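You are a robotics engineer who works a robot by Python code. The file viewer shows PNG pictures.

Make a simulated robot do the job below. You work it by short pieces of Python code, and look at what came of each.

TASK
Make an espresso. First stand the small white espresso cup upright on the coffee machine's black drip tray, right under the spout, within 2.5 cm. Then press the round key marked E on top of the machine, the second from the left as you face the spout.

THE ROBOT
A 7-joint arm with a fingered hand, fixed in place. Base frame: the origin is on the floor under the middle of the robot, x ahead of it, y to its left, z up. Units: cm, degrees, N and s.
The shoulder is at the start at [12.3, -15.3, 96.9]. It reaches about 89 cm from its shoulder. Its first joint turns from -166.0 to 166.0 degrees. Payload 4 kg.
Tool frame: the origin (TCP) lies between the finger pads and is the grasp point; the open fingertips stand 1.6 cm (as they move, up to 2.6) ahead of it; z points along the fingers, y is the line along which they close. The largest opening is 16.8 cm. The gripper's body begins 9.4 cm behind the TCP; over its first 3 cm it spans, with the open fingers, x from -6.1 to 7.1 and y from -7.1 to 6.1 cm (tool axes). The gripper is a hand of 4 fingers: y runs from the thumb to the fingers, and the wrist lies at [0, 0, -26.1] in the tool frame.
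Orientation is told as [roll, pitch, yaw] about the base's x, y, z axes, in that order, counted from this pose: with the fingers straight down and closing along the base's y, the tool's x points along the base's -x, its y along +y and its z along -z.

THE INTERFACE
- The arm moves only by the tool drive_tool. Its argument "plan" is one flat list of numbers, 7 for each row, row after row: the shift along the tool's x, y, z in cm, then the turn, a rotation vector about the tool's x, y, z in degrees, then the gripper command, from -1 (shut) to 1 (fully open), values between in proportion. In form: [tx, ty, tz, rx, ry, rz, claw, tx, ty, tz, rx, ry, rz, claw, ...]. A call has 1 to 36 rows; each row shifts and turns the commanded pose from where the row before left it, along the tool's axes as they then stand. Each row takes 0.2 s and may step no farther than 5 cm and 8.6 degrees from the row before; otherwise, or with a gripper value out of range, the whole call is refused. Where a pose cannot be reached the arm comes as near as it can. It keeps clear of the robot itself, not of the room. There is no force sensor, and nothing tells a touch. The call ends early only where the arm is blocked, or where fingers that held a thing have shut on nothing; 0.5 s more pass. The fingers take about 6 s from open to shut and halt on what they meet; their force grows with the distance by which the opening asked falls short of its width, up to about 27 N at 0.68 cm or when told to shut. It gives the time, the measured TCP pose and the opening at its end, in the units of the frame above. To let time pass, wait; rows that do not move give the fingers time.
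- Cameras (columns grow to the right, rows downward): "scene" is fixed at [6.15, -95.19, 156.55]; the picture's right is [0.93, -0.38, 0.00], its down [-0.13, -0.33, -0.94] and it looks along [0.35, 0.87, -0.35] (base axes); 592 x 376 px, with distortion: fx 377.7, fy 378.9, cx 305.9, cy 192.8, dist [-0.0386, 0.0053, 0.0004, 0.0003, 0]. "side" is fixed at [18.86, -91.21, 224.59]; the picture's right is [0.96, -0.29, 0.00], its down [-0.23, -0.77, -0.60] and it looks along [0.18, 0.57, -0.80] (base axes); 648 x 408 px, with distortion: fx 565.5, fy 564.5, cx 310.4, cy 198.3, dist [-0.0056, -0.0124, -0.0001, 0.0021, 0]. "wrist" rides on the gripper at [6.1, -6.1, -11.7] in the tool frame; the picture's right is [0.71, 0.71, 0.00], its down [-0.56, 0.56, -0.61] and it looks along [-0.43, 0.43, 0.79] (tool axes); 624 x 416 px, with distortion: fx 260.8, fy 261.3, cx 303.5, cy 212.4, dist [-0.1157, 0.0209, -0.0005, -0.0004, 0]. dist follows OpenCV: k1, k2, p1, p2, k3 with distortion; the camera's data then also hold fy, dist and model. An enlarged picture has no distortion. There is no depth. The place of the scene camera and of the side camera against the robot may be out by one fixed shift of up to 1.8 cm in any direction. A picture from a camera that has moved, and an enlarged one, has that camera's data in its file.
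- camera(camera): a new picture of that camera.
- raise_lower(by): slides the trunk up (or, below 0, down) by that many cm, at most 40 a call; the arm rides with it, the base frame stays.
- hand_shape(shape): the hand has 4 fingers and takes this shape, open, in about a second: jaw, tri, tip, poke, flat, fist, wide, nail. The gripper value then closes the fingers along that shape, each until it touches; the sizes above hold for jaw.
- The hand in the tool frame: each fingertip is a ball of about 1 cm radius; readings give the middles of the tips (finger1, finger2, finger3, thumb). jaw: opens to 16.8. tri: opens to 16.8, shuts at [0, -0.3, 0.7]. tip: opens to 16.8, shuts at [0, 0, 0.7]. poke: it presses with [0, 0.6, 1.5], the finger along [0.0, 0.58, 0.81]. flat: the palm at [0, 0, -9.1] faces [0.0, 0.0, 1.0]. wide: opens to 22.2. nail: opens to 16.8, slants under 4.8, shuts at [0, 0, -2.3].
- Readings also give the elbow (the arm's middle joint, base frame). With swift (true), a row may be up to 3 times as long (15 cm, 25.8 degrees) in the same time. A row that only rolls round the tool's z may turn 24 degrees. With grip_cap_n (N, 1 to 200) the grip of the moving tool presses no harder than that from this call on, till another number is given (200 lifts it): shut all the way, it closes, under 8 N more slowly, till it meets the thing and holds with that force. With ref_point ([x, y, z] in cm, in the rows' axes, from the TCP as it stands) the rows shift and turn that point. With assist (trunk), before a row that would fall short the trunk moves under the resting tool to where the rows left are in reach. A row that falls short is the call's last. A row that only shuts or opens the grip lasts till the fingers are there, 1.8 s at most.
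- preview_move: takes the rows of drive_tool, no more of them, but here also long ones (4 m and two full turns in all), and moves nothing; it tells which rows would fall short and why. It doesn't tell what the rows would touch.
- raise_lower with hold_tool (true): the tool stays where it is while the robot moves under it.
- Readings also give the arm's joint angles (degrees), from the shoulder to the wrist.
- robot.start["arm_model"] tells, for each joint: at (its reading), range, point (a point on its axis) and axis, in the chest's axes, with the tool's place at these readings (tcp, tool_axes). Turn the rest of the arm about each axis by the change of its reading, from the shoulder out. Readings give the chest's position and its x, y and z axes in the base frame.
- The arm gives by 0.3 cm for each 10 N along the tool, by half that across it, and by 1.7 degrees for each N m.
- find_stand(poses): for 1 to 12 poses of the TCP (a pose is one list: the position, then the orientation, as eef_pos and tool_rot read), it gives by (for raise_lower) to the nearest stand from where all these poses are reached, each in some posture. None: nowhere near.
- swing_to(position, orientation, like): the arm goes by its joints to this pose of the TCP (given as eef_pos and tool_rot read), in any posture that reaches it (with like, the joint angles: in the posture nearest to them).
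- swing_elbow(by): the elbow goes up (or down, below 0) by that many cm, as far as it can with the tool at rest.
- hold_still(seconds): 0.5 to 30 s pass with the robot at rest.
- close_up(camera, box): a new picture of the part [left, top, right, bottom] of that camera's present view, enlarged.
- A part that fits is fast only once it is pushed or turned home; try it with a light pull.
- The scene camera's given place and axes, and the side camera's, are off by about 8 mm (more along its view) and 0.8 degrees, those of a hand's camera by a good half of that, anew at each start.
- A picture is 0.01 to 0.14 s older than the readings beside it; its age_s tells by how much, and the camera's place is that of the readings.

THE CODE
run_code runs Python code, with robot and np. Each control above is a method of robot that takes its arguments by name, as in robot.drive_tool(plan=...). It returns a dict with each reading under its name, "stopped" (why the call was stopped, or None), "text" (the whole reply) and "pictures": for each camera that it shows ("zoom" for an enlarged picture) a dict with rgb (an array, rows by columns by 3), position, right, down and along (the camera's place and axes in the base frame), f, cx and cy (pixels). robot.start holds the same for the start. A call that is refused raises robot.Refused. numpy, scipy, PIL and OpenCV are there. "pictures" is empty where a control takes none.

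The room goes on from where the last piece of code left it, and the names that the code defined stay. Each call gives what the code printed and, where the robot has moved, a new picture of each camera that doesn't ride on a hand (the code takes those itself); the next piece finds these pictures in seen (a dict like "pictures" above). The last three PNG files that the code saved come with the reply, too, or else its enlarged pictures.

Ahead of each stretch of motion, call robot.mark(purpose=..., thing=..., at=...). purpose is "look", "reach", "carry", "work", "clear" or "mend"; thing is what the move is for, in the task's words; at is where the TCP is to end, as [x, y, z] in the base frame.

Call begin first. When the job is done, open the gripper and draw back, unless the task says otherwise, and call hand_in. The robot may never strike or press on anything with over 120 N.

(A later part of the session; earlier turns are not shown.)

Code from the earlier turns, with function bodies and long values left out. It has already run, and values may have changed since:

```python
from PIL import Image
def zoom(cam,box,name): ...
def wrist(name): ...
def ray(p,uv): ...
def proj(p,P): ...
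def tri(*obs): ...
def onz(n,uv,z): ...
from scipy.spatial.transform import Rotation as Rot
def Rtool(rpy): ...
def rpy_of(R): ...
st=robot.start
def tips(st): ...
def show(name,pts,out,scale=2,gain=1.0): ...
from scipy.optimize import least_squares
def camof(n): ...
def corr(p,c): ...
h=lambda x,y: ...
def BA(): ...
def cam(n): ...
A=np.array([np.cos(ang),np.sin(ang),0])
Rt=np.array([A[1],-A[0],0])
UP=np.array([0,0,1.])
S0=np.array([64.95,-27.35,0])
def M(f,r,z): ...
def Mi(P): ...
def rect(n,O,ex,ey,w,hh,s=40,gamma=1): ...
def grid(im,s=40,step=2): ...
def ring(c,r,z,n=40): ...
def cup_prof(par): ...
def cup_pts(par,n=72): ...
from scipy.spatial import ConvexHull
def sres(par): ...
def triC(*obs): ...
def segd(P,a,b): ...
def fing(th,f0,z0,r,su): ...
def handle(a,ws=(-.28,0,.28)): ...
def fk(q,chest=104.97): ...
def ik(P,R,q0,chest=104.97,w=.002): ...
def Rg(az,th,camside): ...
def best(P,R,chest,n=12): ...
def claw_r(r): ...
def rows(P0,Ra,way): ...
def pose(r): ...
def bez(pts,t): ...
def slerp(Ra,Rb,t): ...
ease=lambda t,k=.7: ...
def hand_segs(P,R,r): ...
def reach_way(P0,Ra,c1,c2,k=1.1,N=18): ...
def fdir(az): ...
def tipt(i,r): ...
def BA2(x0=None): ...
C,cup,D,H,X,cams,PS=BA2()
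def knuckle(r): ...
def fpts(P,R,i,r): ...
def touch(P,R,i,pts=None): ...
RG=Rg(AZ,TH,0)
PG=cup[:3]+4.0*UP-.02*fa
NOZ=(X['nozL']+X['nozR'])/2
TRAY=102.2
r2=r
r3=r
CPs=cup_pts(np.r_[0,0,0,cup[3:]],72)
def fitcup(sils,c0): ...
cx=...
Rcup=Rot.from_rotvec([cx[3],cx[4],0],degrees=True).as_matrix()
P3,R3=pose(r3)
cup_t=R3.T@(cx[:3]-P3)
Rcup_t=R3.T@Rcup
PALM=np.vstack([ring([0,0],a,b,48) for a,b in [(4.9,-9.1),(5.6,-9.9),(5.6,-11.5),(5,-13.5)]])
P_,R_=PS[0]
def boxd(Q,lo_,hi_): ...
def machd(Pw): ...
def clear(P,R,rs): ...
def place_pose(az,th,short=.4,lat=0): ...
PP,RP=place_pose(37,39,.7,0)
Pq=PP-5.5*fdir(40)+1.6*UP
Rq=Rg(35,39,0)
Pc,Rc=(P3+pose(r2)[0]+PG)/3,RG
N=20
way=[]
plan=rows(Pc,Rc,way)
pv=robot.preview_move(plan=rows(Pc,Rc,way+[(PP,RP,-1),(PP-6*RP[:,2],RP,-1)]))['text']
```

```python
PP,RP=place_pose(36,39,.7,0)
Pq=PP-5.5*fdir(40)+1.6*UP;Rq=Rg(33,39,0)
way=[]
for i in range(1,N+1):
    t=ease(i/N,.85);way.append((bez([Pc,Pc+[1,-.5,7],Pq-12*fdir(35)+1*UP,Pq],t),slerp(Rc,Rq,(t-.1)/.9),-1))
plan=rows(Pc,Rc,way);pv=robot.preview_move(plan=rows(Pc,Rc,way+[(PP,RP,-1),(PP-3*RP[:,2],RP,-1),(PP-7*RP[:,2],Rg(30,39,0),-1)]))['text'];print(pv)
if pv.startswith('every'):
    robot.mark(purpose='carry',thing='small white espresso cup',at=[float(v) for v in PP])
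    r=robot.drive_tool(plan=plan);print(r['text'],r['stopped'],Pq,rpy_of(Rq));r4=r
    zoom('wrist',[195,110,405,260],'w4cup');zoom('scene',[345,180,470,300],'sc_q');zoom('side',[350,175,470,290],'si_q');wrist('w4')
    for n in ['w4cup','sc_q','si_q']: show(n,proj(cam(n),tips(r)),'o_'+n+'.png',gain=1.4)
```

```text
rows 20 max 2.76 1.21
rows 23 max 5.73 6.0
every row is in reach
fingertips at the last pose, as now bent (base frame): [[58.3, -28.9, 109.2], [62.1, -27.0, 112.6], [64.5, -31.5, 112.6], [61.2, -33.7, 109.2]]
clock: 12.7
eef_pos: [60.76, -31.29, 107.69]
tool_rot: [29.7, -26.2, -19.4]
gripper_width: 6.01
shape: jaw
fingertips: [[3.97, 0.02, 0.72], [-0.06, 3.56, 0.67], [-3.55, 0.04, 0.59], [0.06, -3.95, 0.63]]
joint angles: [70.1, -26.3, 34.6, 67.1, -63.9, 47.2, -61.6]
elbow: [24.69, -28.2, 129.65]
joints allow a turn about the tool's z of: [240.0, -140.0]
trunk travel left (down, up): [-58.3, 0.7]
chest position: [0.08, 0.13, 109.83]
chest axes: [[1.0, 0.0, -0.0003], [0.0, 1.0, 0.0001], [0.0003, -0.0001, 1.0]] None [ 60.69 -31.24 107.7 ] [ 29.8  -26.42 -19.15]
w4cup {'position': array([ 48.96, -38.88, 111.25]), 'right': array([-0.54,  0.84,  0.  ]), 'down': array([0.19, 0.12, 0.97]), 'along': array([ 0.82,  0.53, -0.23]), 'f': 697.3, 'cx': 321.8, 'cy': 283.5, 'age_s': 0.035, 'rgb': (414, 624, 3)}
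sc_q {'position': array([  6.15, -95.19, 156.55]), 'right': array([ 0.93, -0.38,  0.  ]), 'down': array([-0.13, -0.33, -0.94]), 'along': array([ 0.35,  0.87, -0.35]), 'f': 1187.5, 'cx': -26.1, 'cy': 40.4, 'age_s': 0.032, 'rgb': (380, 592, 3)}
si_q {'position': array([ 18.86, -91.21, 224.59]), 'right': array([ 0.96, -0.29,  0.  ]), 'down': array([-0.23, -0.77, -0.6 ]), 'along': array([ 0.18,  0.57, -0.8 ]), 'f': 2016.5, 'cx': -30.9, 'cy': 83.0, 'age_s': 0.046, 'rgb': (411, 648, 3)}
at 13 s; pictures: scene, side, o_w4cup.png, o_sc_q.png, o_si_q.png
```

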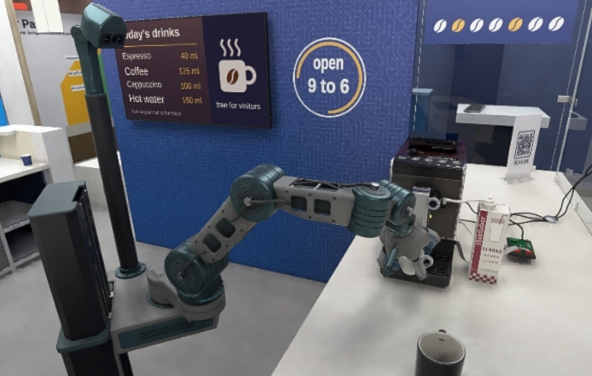

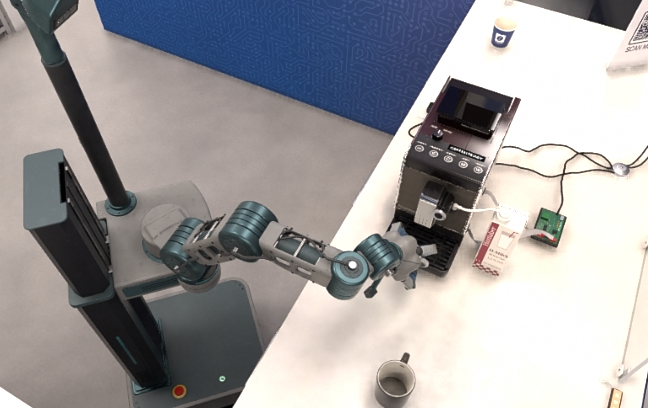

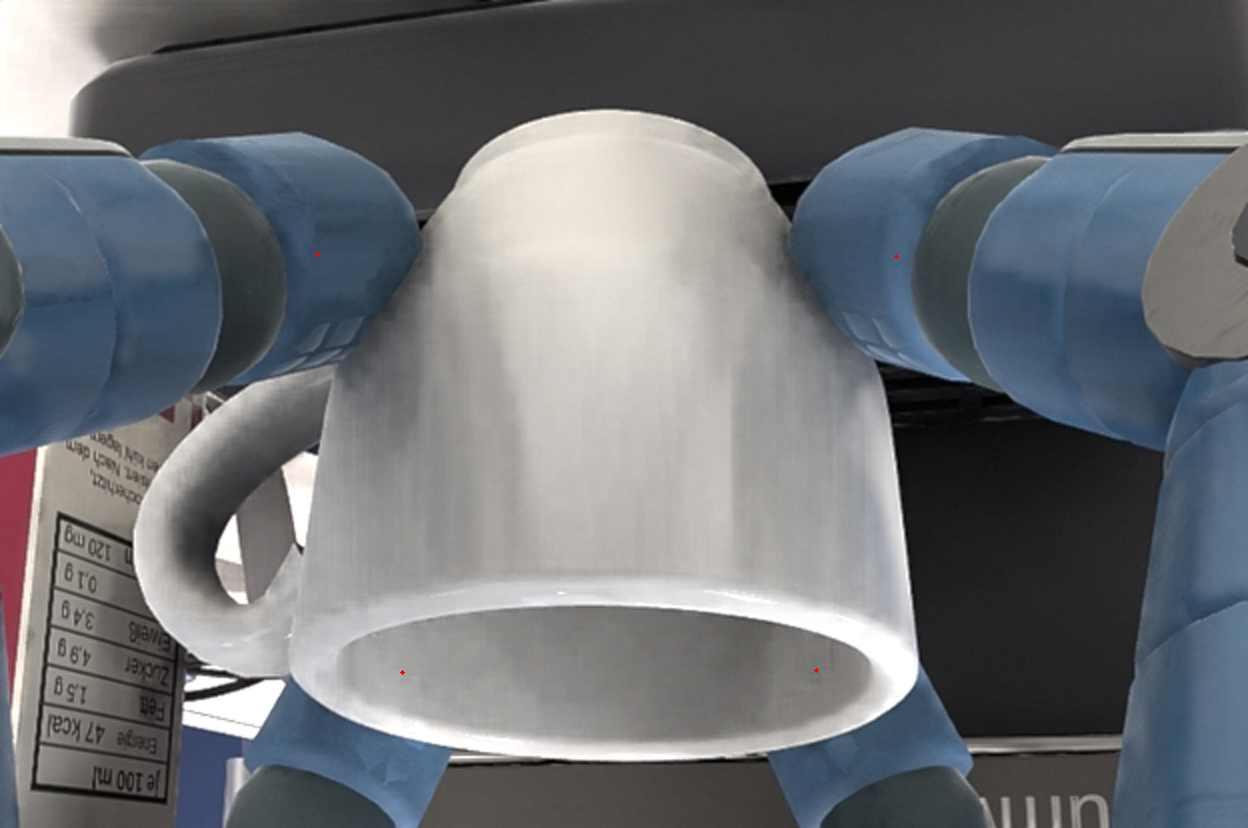

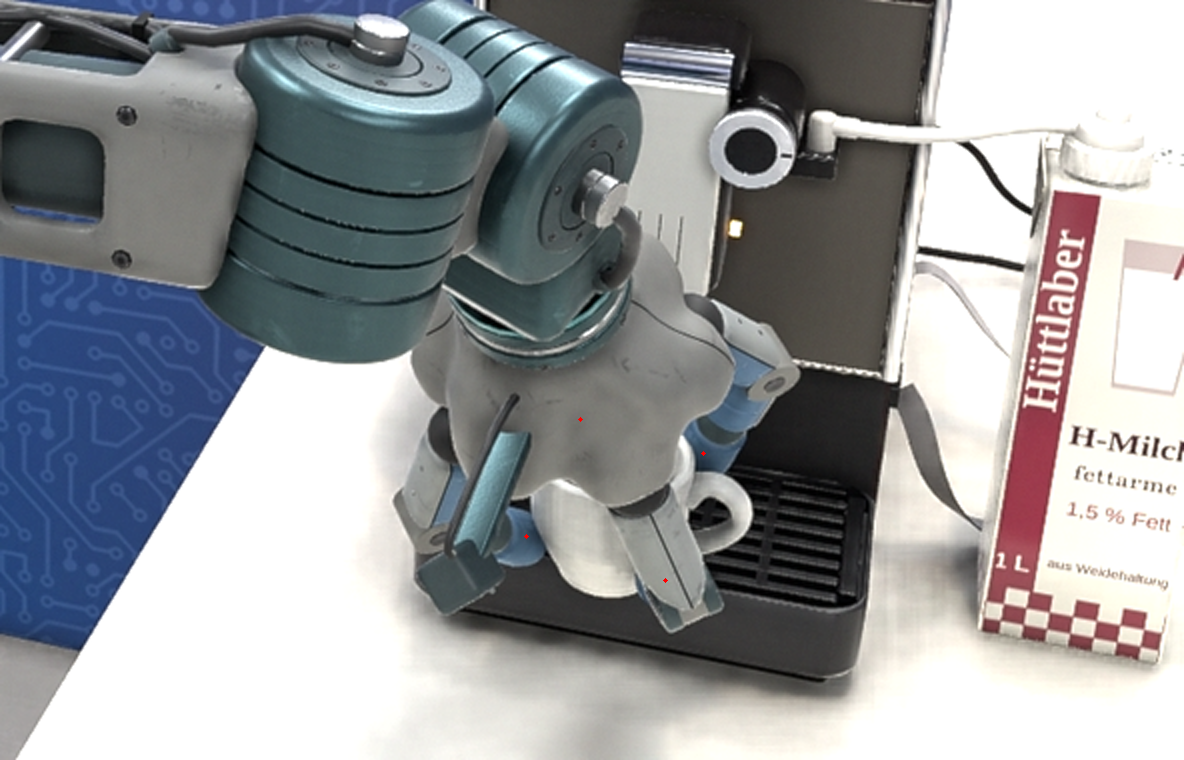

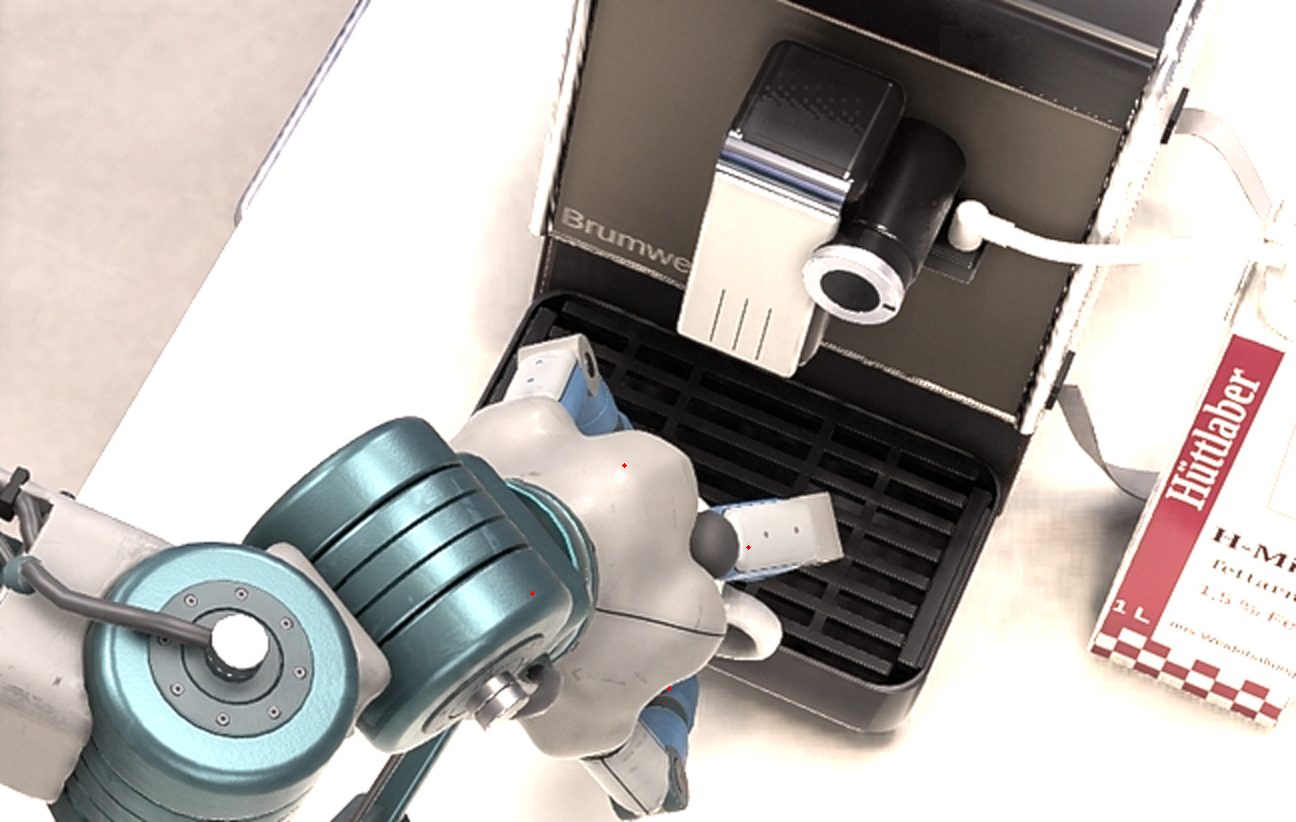

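```python
zoom('wrist',[170,215,430,365],'w4s')
pts=np.vstack([X[k] for k in ['nozL','nozR','k','B','line1','line3']]+[M(-3,a,TRAY) for a in np.arange(-7,8.1,1)]+[M(7.5,a,TRAY) for a in np.arange(-7,8.1,1)])
for n in ['w4s','w4']: show(n,proj(cam(n),pts),'o_'+n+'.png',gain=1.7)
P4,R4=pose(r4)
cx=fitcup({'w4cup':[(605,109),(520,124),(465,166),(700,124),(762,172),(330,385),(310,500),(290,640),(884,378),(900,510),(917,655),(296,685),(380,737),(450,750),(610,761),(770,750),(860,723),(908,692)]},np.r_[P4+R4@cup_t,3,-6])
Rcup=Rot.from_rotvec([cx[3],cx[4],0],degrees=True).as_matrix();print(cx,Rcup[:,2],'lowest',(CPs@Rcup.T+cx[:3])[:,2].min())
print(cup_t);cup_t=R4.T@(cx[:3]-P4);Rcup_t=R4.T@Rcup;print(cup_t,Rcup_t[:,2],np.degrees(np.arccos(-Rcup_t[2,2])))
ims=[grid(rect(n,M(10,-12,TRAY),Rt,-A,24,16,s=25,gamma=.5),25) for n in ['sc_tray','si_tray','w0z','w4cup']]
Image.fromarray(np.vstack([np.hstack(ims[:2]),np.hstack(ims[2:])])).save('rect.png')
```

```text
w4s {'position': array([ 48.96, -38.88, 111.25]), 'right': array([-0.54,  0.84,  0.  ]), 'down': array([0.19, 0.12, 0.97]), 'along': array([ 0.82,  0.53, -0.23]), 'f': 582.2, 'cx': 320.4, 'cy': 20.9, 'age_s': 0.035, 'rgb': (414, 624, 3)}
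res [-0.02 -0.   -0.01  0.02  0.03  0.01 -0.04  0.    0.07 -0.07 -0.02  0.02
  0.04  0.01 -0.01  0.01 -0.03 -0.01]
[ 60.97 -31.12 103.87   4.21  -6.41] [-0.11 -0.07  0.99] lowest 103.63895131975475
[ 1.49 -1.52  3.01]
[ 1.55 -1.53  3.14] [-0.36  0.37 -0.86] 31.121733614251767
at 13 s; pictures: o_w4s.png, o_w4.png, rect.png
```

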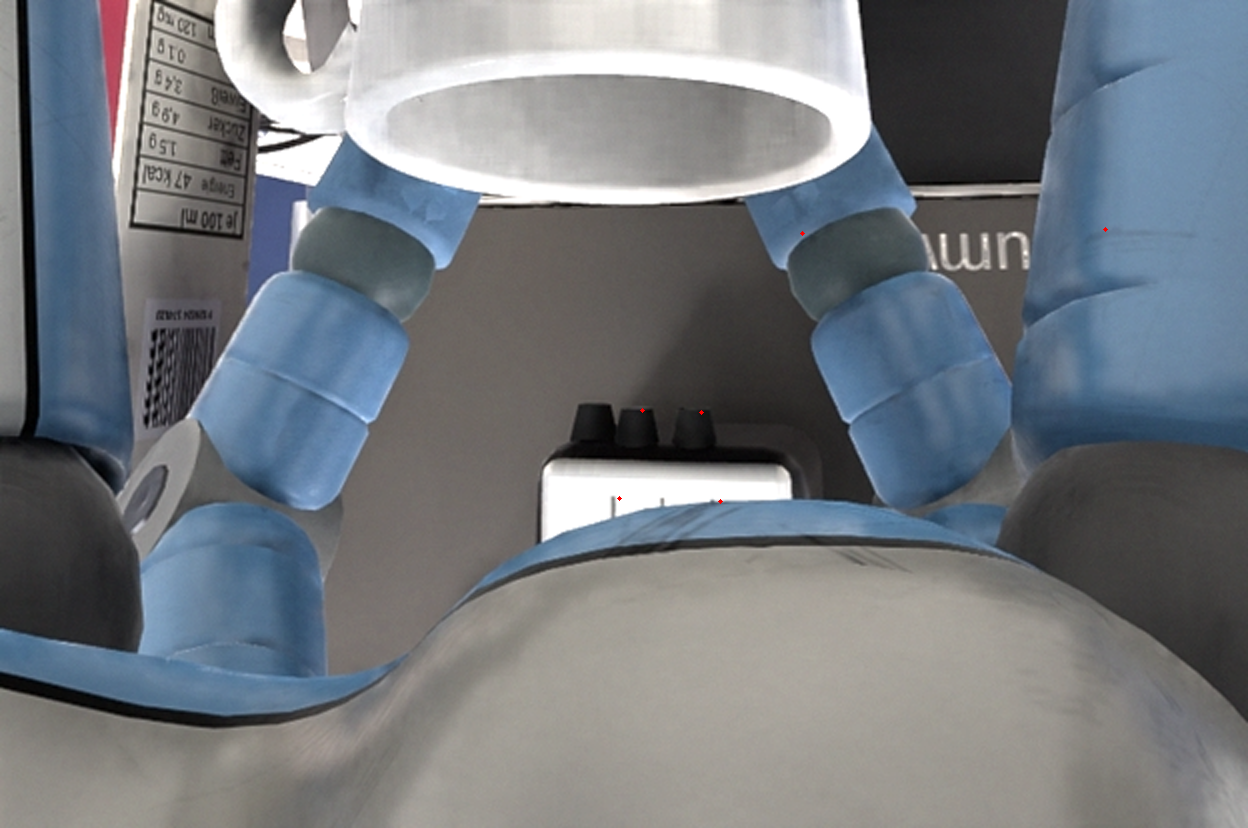

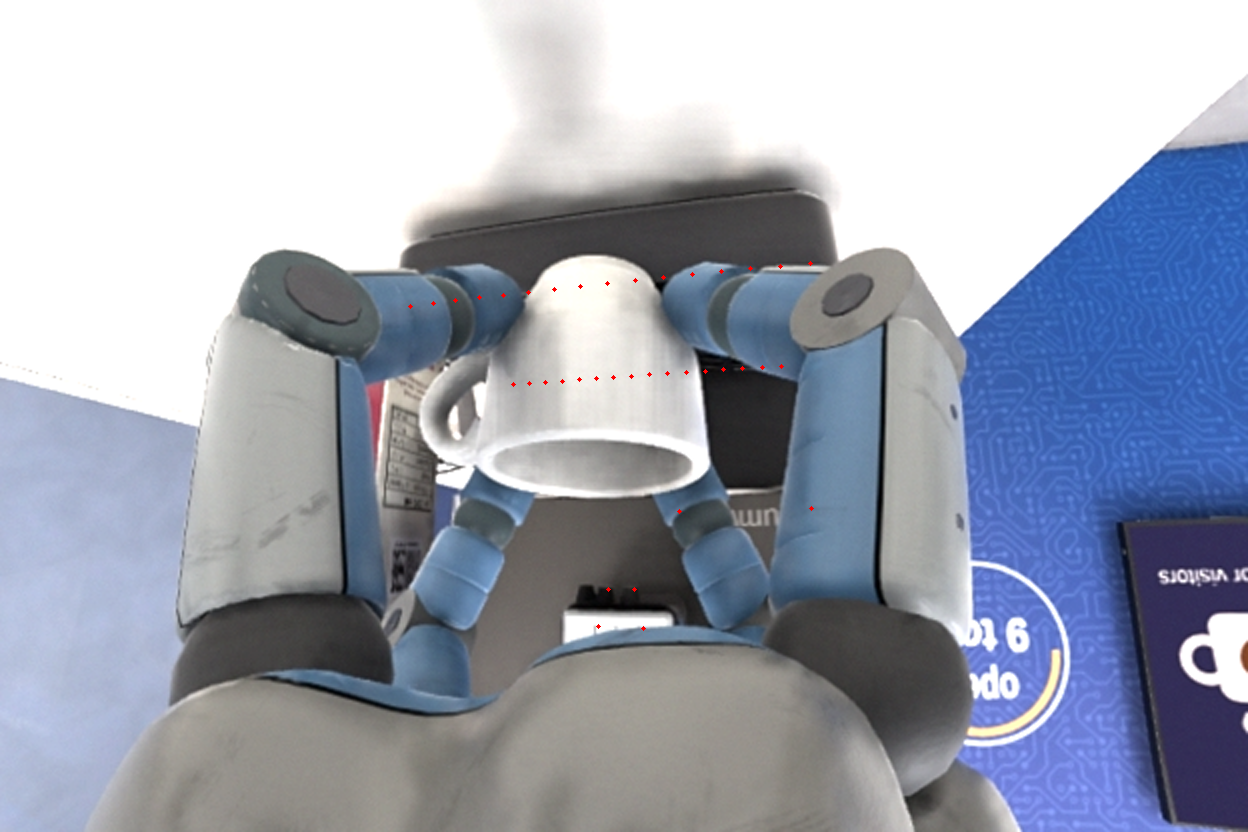

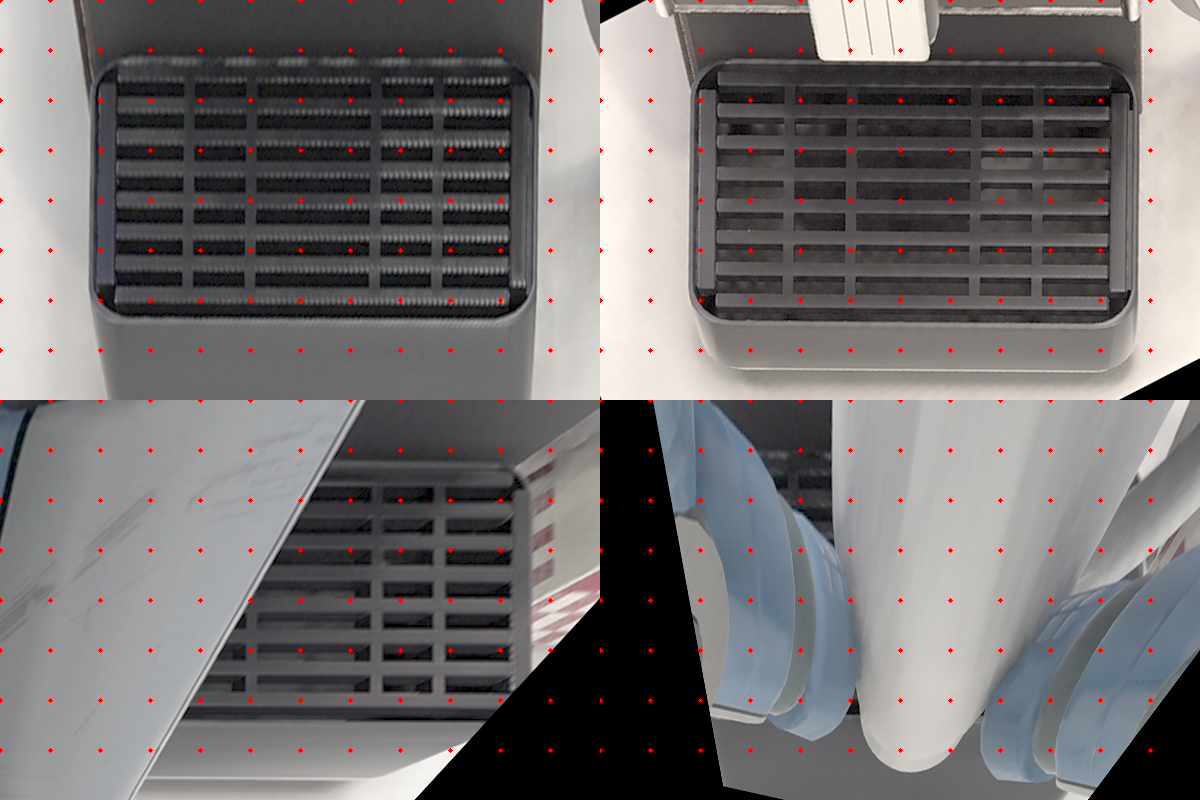

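```python
TRAY=102.22
PP,RP=place_pose(36,38,.6,.1)
Pc,Rc=(P4+Pq)/2,slerp(R4,Rq,.5)
N=9;way=[]
for i in range(1,N+1):
    t=ease(i/N,.8);way.append((bez([Pc,PP+1.1*UP-1.0*fdir(40),PP+.9*UP-.1*fdir(40),PP],t),slerp(Rc,RP,t*1.4),-1))
    print(way[-1][0],clear(*way[-1][:2],[3.95,3.55,3.55,3.95]))
plan=rows(Pc,Rc,way);pv=robot.preview_move(plan=plan)['text'];print(pv)
if pv.startswith('every'):
    r=robot.drive_tool(plan=plan);print(r['text'],r['stopped'],PP,rpy_of(RP));r5=r
    zoom('wrist',[170,100,430,340],'w5cup');zoom('scene',[370,195,460,285],'sc_p');zoom('side',[370,185,460,275],'si_p')
    P5,R5=pose(r);pts=(np.vstack([ring([0,0],3.05,5.48,24),ring([0,0],1.77,0,16)])@Rcup_t.T+cup_t)@R5.T+P5
    for n in ['w5cup','sc_p','si_p']: show(n,proj(cam(n),pts),'o_'+n+'.png',gain=1.4)
```

```text
[ 61.24 -30.85 107.65] {'spout': (6.1, 2.0), 'dial': (6.0, 5.0), 'face': (11.2, 5.5), 'tray': (14.0, 3.5)}
[ 62.11 -30.14 107.55] {'spout': (5.0, 1.2), 'dial': (4.9, 4.3), 'face': (10.1, 4.4), 'tray': (13.3, 2.7)}
[ 63.07 -29.36 107.43] {'spout': (3.8, 0.7), 'dial': (3.7, 3.6), 'face': (8.9, 3.2), 'tray': (12.5, 2.1)}
[ 63.89 -28.69 107.27] {'spout': (2.7, 0.7), 'dial': (2.7, 2.9), 'face': (7.8, 2.2), 'tray': (11.8, 1.8)}
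[ 64.48 -28.21 107.08] {'spout': (1.9, 0.6), 'dial': (2.0, 2.5), 'face': (7.0, 1.5), 'tray': (11.3, 1.6)}
[ 64.83 -27.93 106.85] {'spout': (1.4, 0.5), 'dial': (1.7, 2.3), 'face': (6.6, 1.1), 'tray': (10.9, 1.4)}
[ 65.   -27.79 106.6 ] {'spout': (1.2, 0.5), 'dial': (1.8, 2.4), 'face': (6.3, 1.0), 'tray': (10.6, 1.1)}
[ 65.06 -27.73 106.38] {'spout': (1.1, 0.5), 'dial': (1.9, 2.5), 'face': (6.3, 0.9), 'tray': (10.4, 0.9)}
[ 65.08 -27.72 106.25] {'spout': (1.1, 0.5), 'dial': (2.0, 2.6), 'face': (6.2, 0.9), 'tray': (10.2, 0.8)}
rows 9 max 1.24 0.71
every row is in reach
fingertips at the last pose, as now bent (base frame): [[61.8, -26.6, 103.9], [65.4, -24.4, 107.2], [68.4, -28.5, 107.2], [65.2, -31.1, 104.0]]
clock: 15.0
eef_pos: [64.88, -27.96, 106.19]
tool_rot: [28.9, -25.8, -15.8]
gripper_width: 5.99
shape: jaw
fingertips: [[3.83, 0.0, 0.59], [-0.06, 3.56, 0.67], [-3.55, 0.04, 0.59], [0.02, -3.77, 0.73]]
joint angles: [63.7, -25.0, 39.0, 62.1, -62.2, 47.9, -61.1]
elbow: [28.58, -27.08, 128.07]
joints allow a turn about the tool's z of: [240.0, -140.0]
trunk travel left (down, up): [-58.3, 0.7]
chest position: [0.03, 0.13, 109.84]
chest axes: [[1.0, -0.0001, 0.0002], [0.0001, 1.0, 0.0001], [-0.0002, -0.0001, 1.0]] None [ 65.08 -27.72 106.25] [ 28.92 -25.81 -15.76]
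w5cup {'position': array([ 53.58, -36.11, 110.1 ]), 'right': array([-0.59,  0.81, -0.  ]), 'down': array([0.2 , 0.14, 0.97]), 'along': array([ 0.78,  0.57, -0.25]), 'f': 425.8, 'cx': 318.1, 'cy': 192.8, 'age_s': 0.026, 'rgb': (414, 624, 3)}
sc_p {'position': array([  6.15, -95.19, 156.55]), 'right': array([ 0.93, -0.38,  0.  ]), 'down': array([-0.13, -0.33, -0.94]), 'along': array([ 0.35,  0.87, -0.35]), 'f': 1585.7, 'cx': -164.8, 'cy': -9.2, 'age_s': 0.023, 'rgb': (380, 592, 3)}
si_p {'position': array([ 18.86, -91.21, 224.59]), 'right': array([ 0.96, -0.29,  0.  ]), 'down': array([-0.23, -0.77, -0.6 ]), 'along': array([ 0.18,  0.57, -0.8 ]), 'f': 2575.4, 'cx': -151.9, 'cy': 60.6, 'age_s': 0.037, 'rgb': (411, 648, 3)}
at 15 s; pictures: scene, side, o_w5cup.png, o_sc_p.png, o_si_p.png
```

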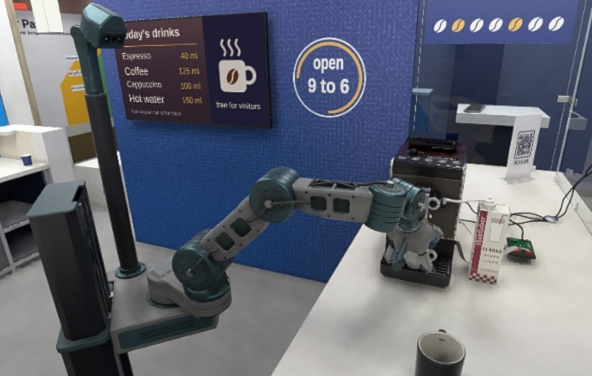

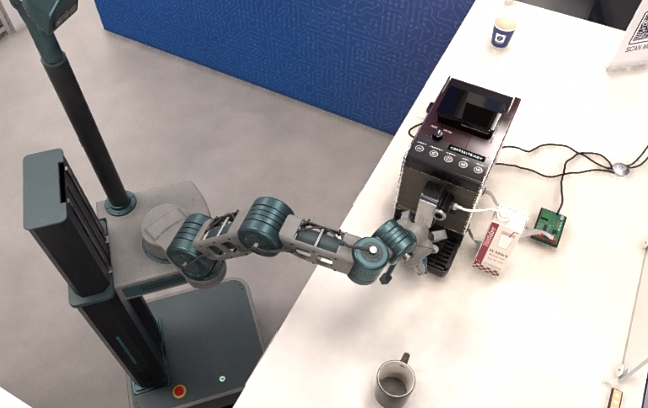

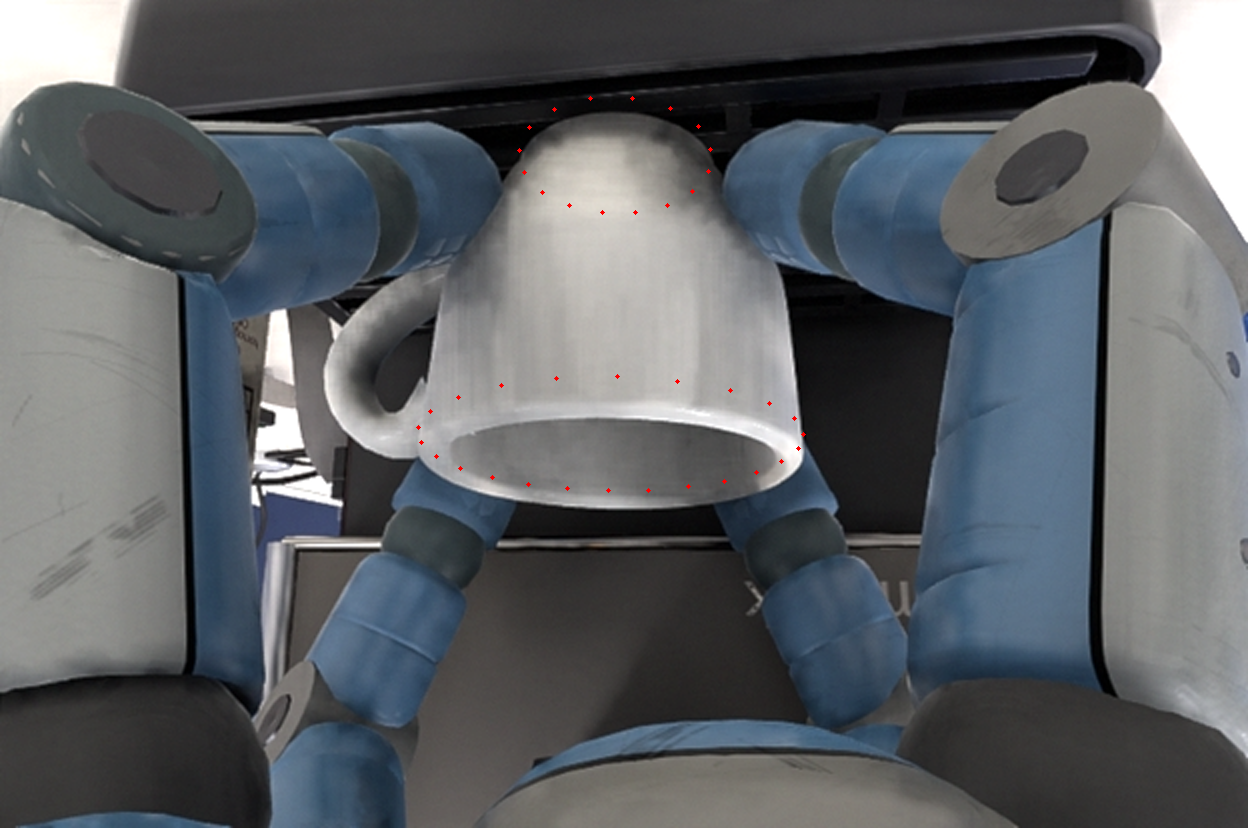

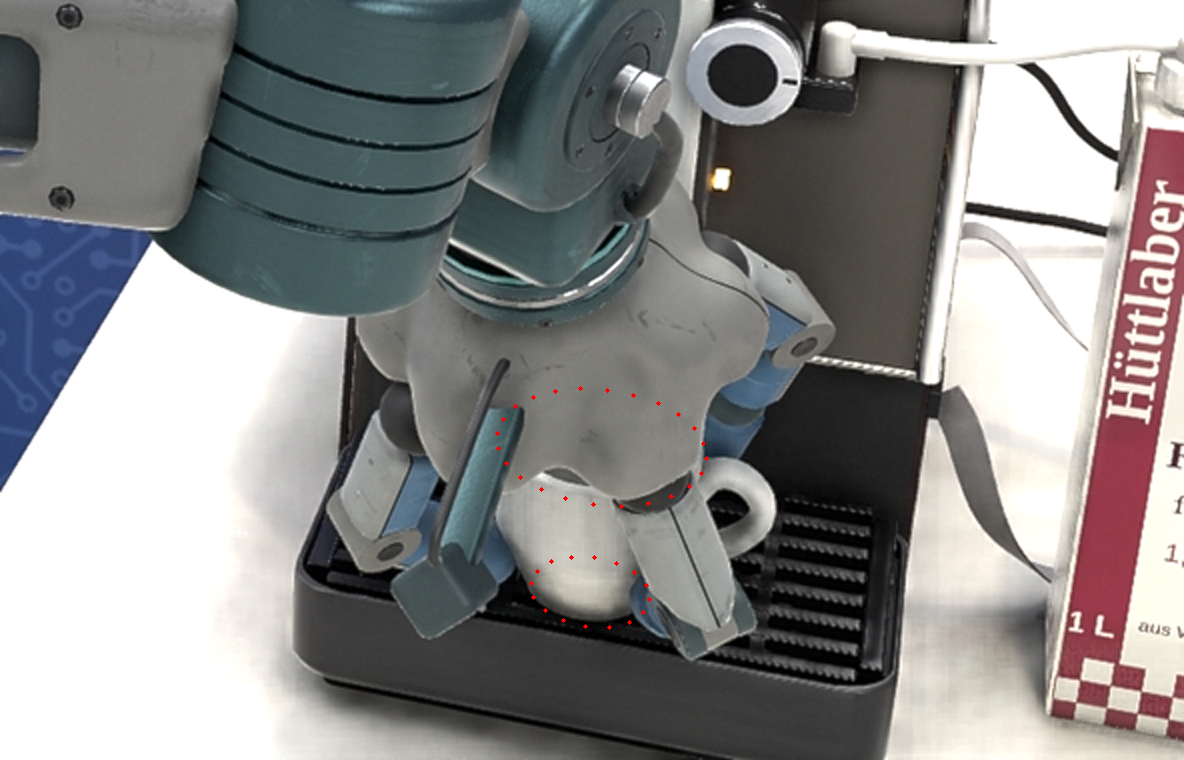

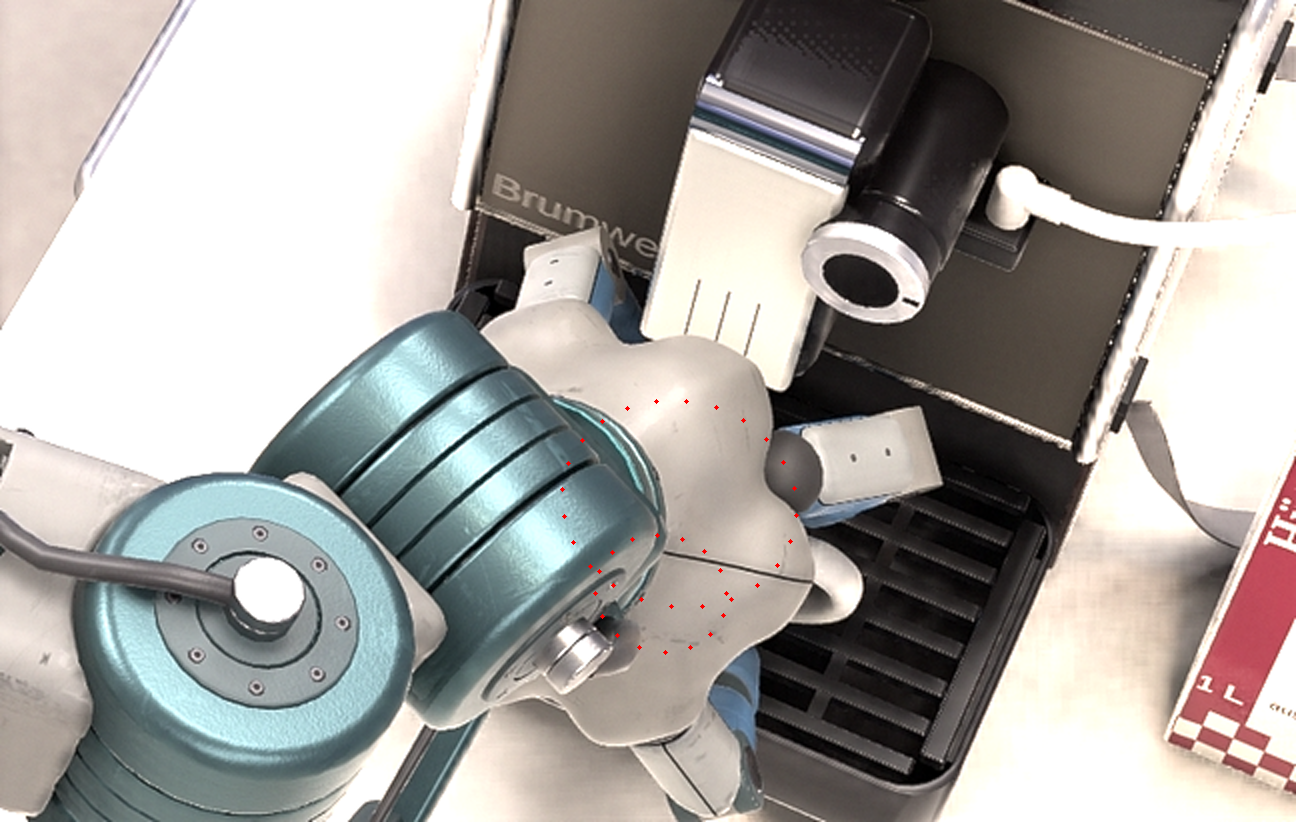

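```python
cx=fitcup({'w5cup':[(610,112),(560,122),(525,148),(665,119),(706,148),(442,285),(430,370),(420,435),(781,275),(793,360),(803,440),(425,462),(470,491),(530,503),(620,509),(710,505),(770,490),(797,470)]},np.r_[P5+R5@cup_t,3,-4])
Rcup=Rot.from_rotvec([cx[3],cx[4],0],degrees=True).as_matrix();print(cx,Rcup[:,2],'lowest',(CPs@Rcup.T+cx[:3])[:,2].min())
print('cup',Mi(cx[:3]),'noz',Mi(NOZ),'tcp',Mi(P5),Mi(PP),Mi(fk(r5['joint angles'],109.84)[0]),'prev',Mi(P4),Mi(fk(r4['joint angles'],109.83)[0]))
print('k',proj(cam('w5cup'),X['k'])*2+1)
print('k tri',Mi(triC(('w5cup',h(745,581)),('w1m',h(672,338)),('sc_spout',h(372,693)))[0]))
print(robot.preview_move(plan=[0,0,0,0,0,0,-1])['text'],tips(r5))
print(clear(P5,R5,[3.8,3.55,3.55,3.8]))
ims=[grid(rect(n,M(10,-12,TRAY),Rt,-A,24,16,s=25,gamma=.5),25) for n in ['si_tray','w5cup']]
Image.fromarray(np.hstack(ims)).save('rect.png')
```

```text
res [-0.01 -0.01  0.02  0.01 -0.    0.03 -0.04  0.    0.05 -0.07  0.   -0.02
  0.02 -0.   -0.01  0.03  0.02 -0.  ]
[ 65.05 -27.75 102.6    4.14  -5.07] [-0.09 -0.07  0.99] lowest 102.39595555157786
cup [ -0.21   0.35 102.6 ] noz [  0.64   0.27 112.97] tcp [ -0.48   0.38 106.19] [ -0.17   0.35 106.25] [ -0.39   0.43 106.2 ] prev [ -5.75  -0.23 107.69] [ -5.77  -0.25 107.63]
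k [748.79 577.75]
k tri [  4.76  -1.63 109.81]
every row is in reach
fingertips at the last pose, as now bent (base frame): [[61.9, -26.7, 104.0], [65.4, -24.4, 107.2], [68.4, -28.5, 107.2], [65.2, -31.0, 104.0]] [[ 61.86 -26.81 104.06]
 [ 65.39 -24.53 107.24]
 [ 68.25 -28.58 107.29]
 [ 65.09 -31.08 103.97]]
{'spout': (1.4, 0.5), 'dial': (2.2, 2.8), 'face': (6.5, 1.2), 'tray': (10.4, 0.8)}
at 15 s; pictures: scene, side, rect.png
```

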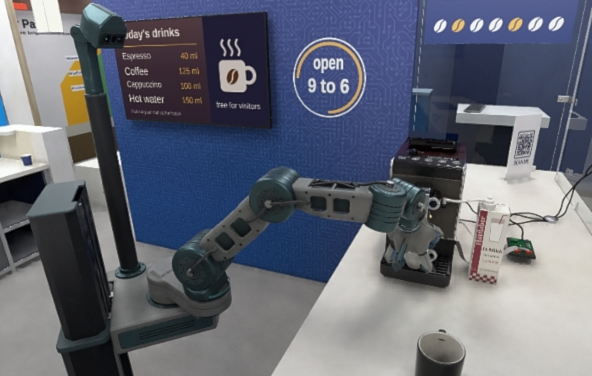

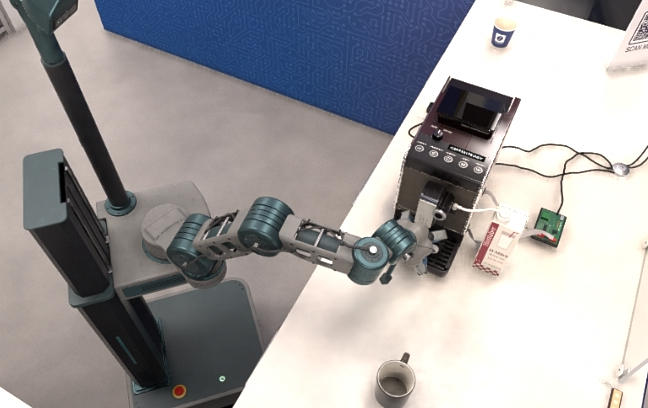

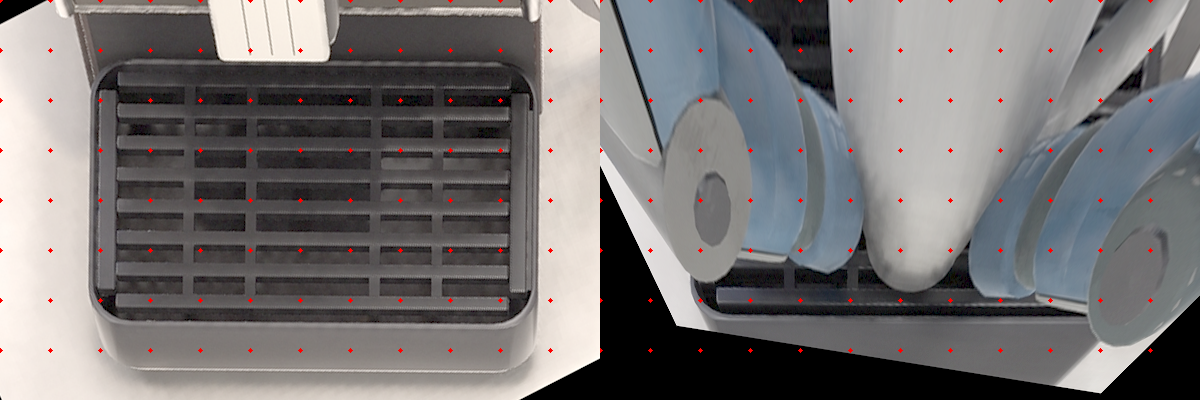

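```python
Pc,Rc=P5,R5
Pn=P5+.4*A+.1*UP
r=robot.drive_tool(plan=rows(Pc,Rc,[(P5+.25*A+.1*UP,R5,-1),(Pn,R5,-1)]))
robot.mark(purpose='clear',thing='small white espresso cup',at=[float(v) for v in Pn-9*R5[:,2]])
r=robot.drive_tool(plan=[0,0,0,0,0,0,claw_r(4.7)]);print(r['text'],r['stopped']);r6=r
zoom('wrist',[170,100,430,340],'w6cup');zoom('scene',[370,195,460,285],'sc_p');zoom('side',[370,185,460,275],'si_p')
c6=M(.2,.35,102.38);pts=np.vstack([ring(c6,3.05,c6[2]+5.48,24),ring(c6,1.77,c6[2],16)])
for n in ['w6cup','sc_p','si_p']: show(n,proj(cam(n),pts),'o_'+n+'.png',gain=1.4)
```

```text
rows 2 max 0.27 0.0
clock: 17.0
eef_pos: [65.24, -27.58, 106.31]
tool_rot: [28.8, -25.9, -15.8]
gripper_width: 7.45
shape: jaw
fingertips: [[4.58, 0.05, 0.57], [-0.05, 4.48, 0.5], [-4.48, 0.02, 0.64], [-0.05, -4.62, 0.63]]
joint angles: [63.1, -24.8, 39.2, 61.6, -62.2, 47.9, -60.7]
elbow: [28.83, -26.94, 128.07]
joints allow a turn about the tool's z of: [240.0, -140.0]
trunk travel left (down, up): [-58.3, 0.7]
chest position: [0.05, 0.13, 109.83]
chest axes: [[1.0, 0.0001, 0.0], [-0.0001, 1.0, 0.0001], [0.0, -0.0001, 1.0]] None
w6cup {'position': array([ 54.04, -35.67, 110.21]), 'right': array([-0.59,  0.81, -0.  ]), 'down': array([0.2 , 0.14, 0.97]), 'along': array([ 0.79,  0.57, -0.24]), 'f': 425.8, 'cx': 318.1, 'cy': 192.8, 'age_s': 0.051, 'rgb': (414, 624, 3)}
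sc_p {'position': array([  6.15, -95.19, 156.55]), 'right': array([ 0.93, -0.38,  0.  ]), 'down': array([-0.13, -0.33, -0.94]), 'along': array([ 0.35,  0.87, -0.35]), 'f': 1585.7, 'cx': -164.8, 'cy': -9.2, 'age_s': 0.049, 'rgb': (380, 592, 3)}
si_p {'position': array([ 18.86, -91.21, 224.59]), 'right': array([ 0.96, -0.29,  0.  ]), 'down': array([-0.23, -0.77, -0.6 ]), 'along': array([ 0.18,  0.57, -0.8 ]), 'f': 2575.4, 'cx': -151.9, 'cy': 60.6, 'age_s': 0.029, 'rgb': (411, 648, 3)}
at 17 s; pictures: scene, side, o_w6cup.png, o_sc_p.png, o_si_p.png
```

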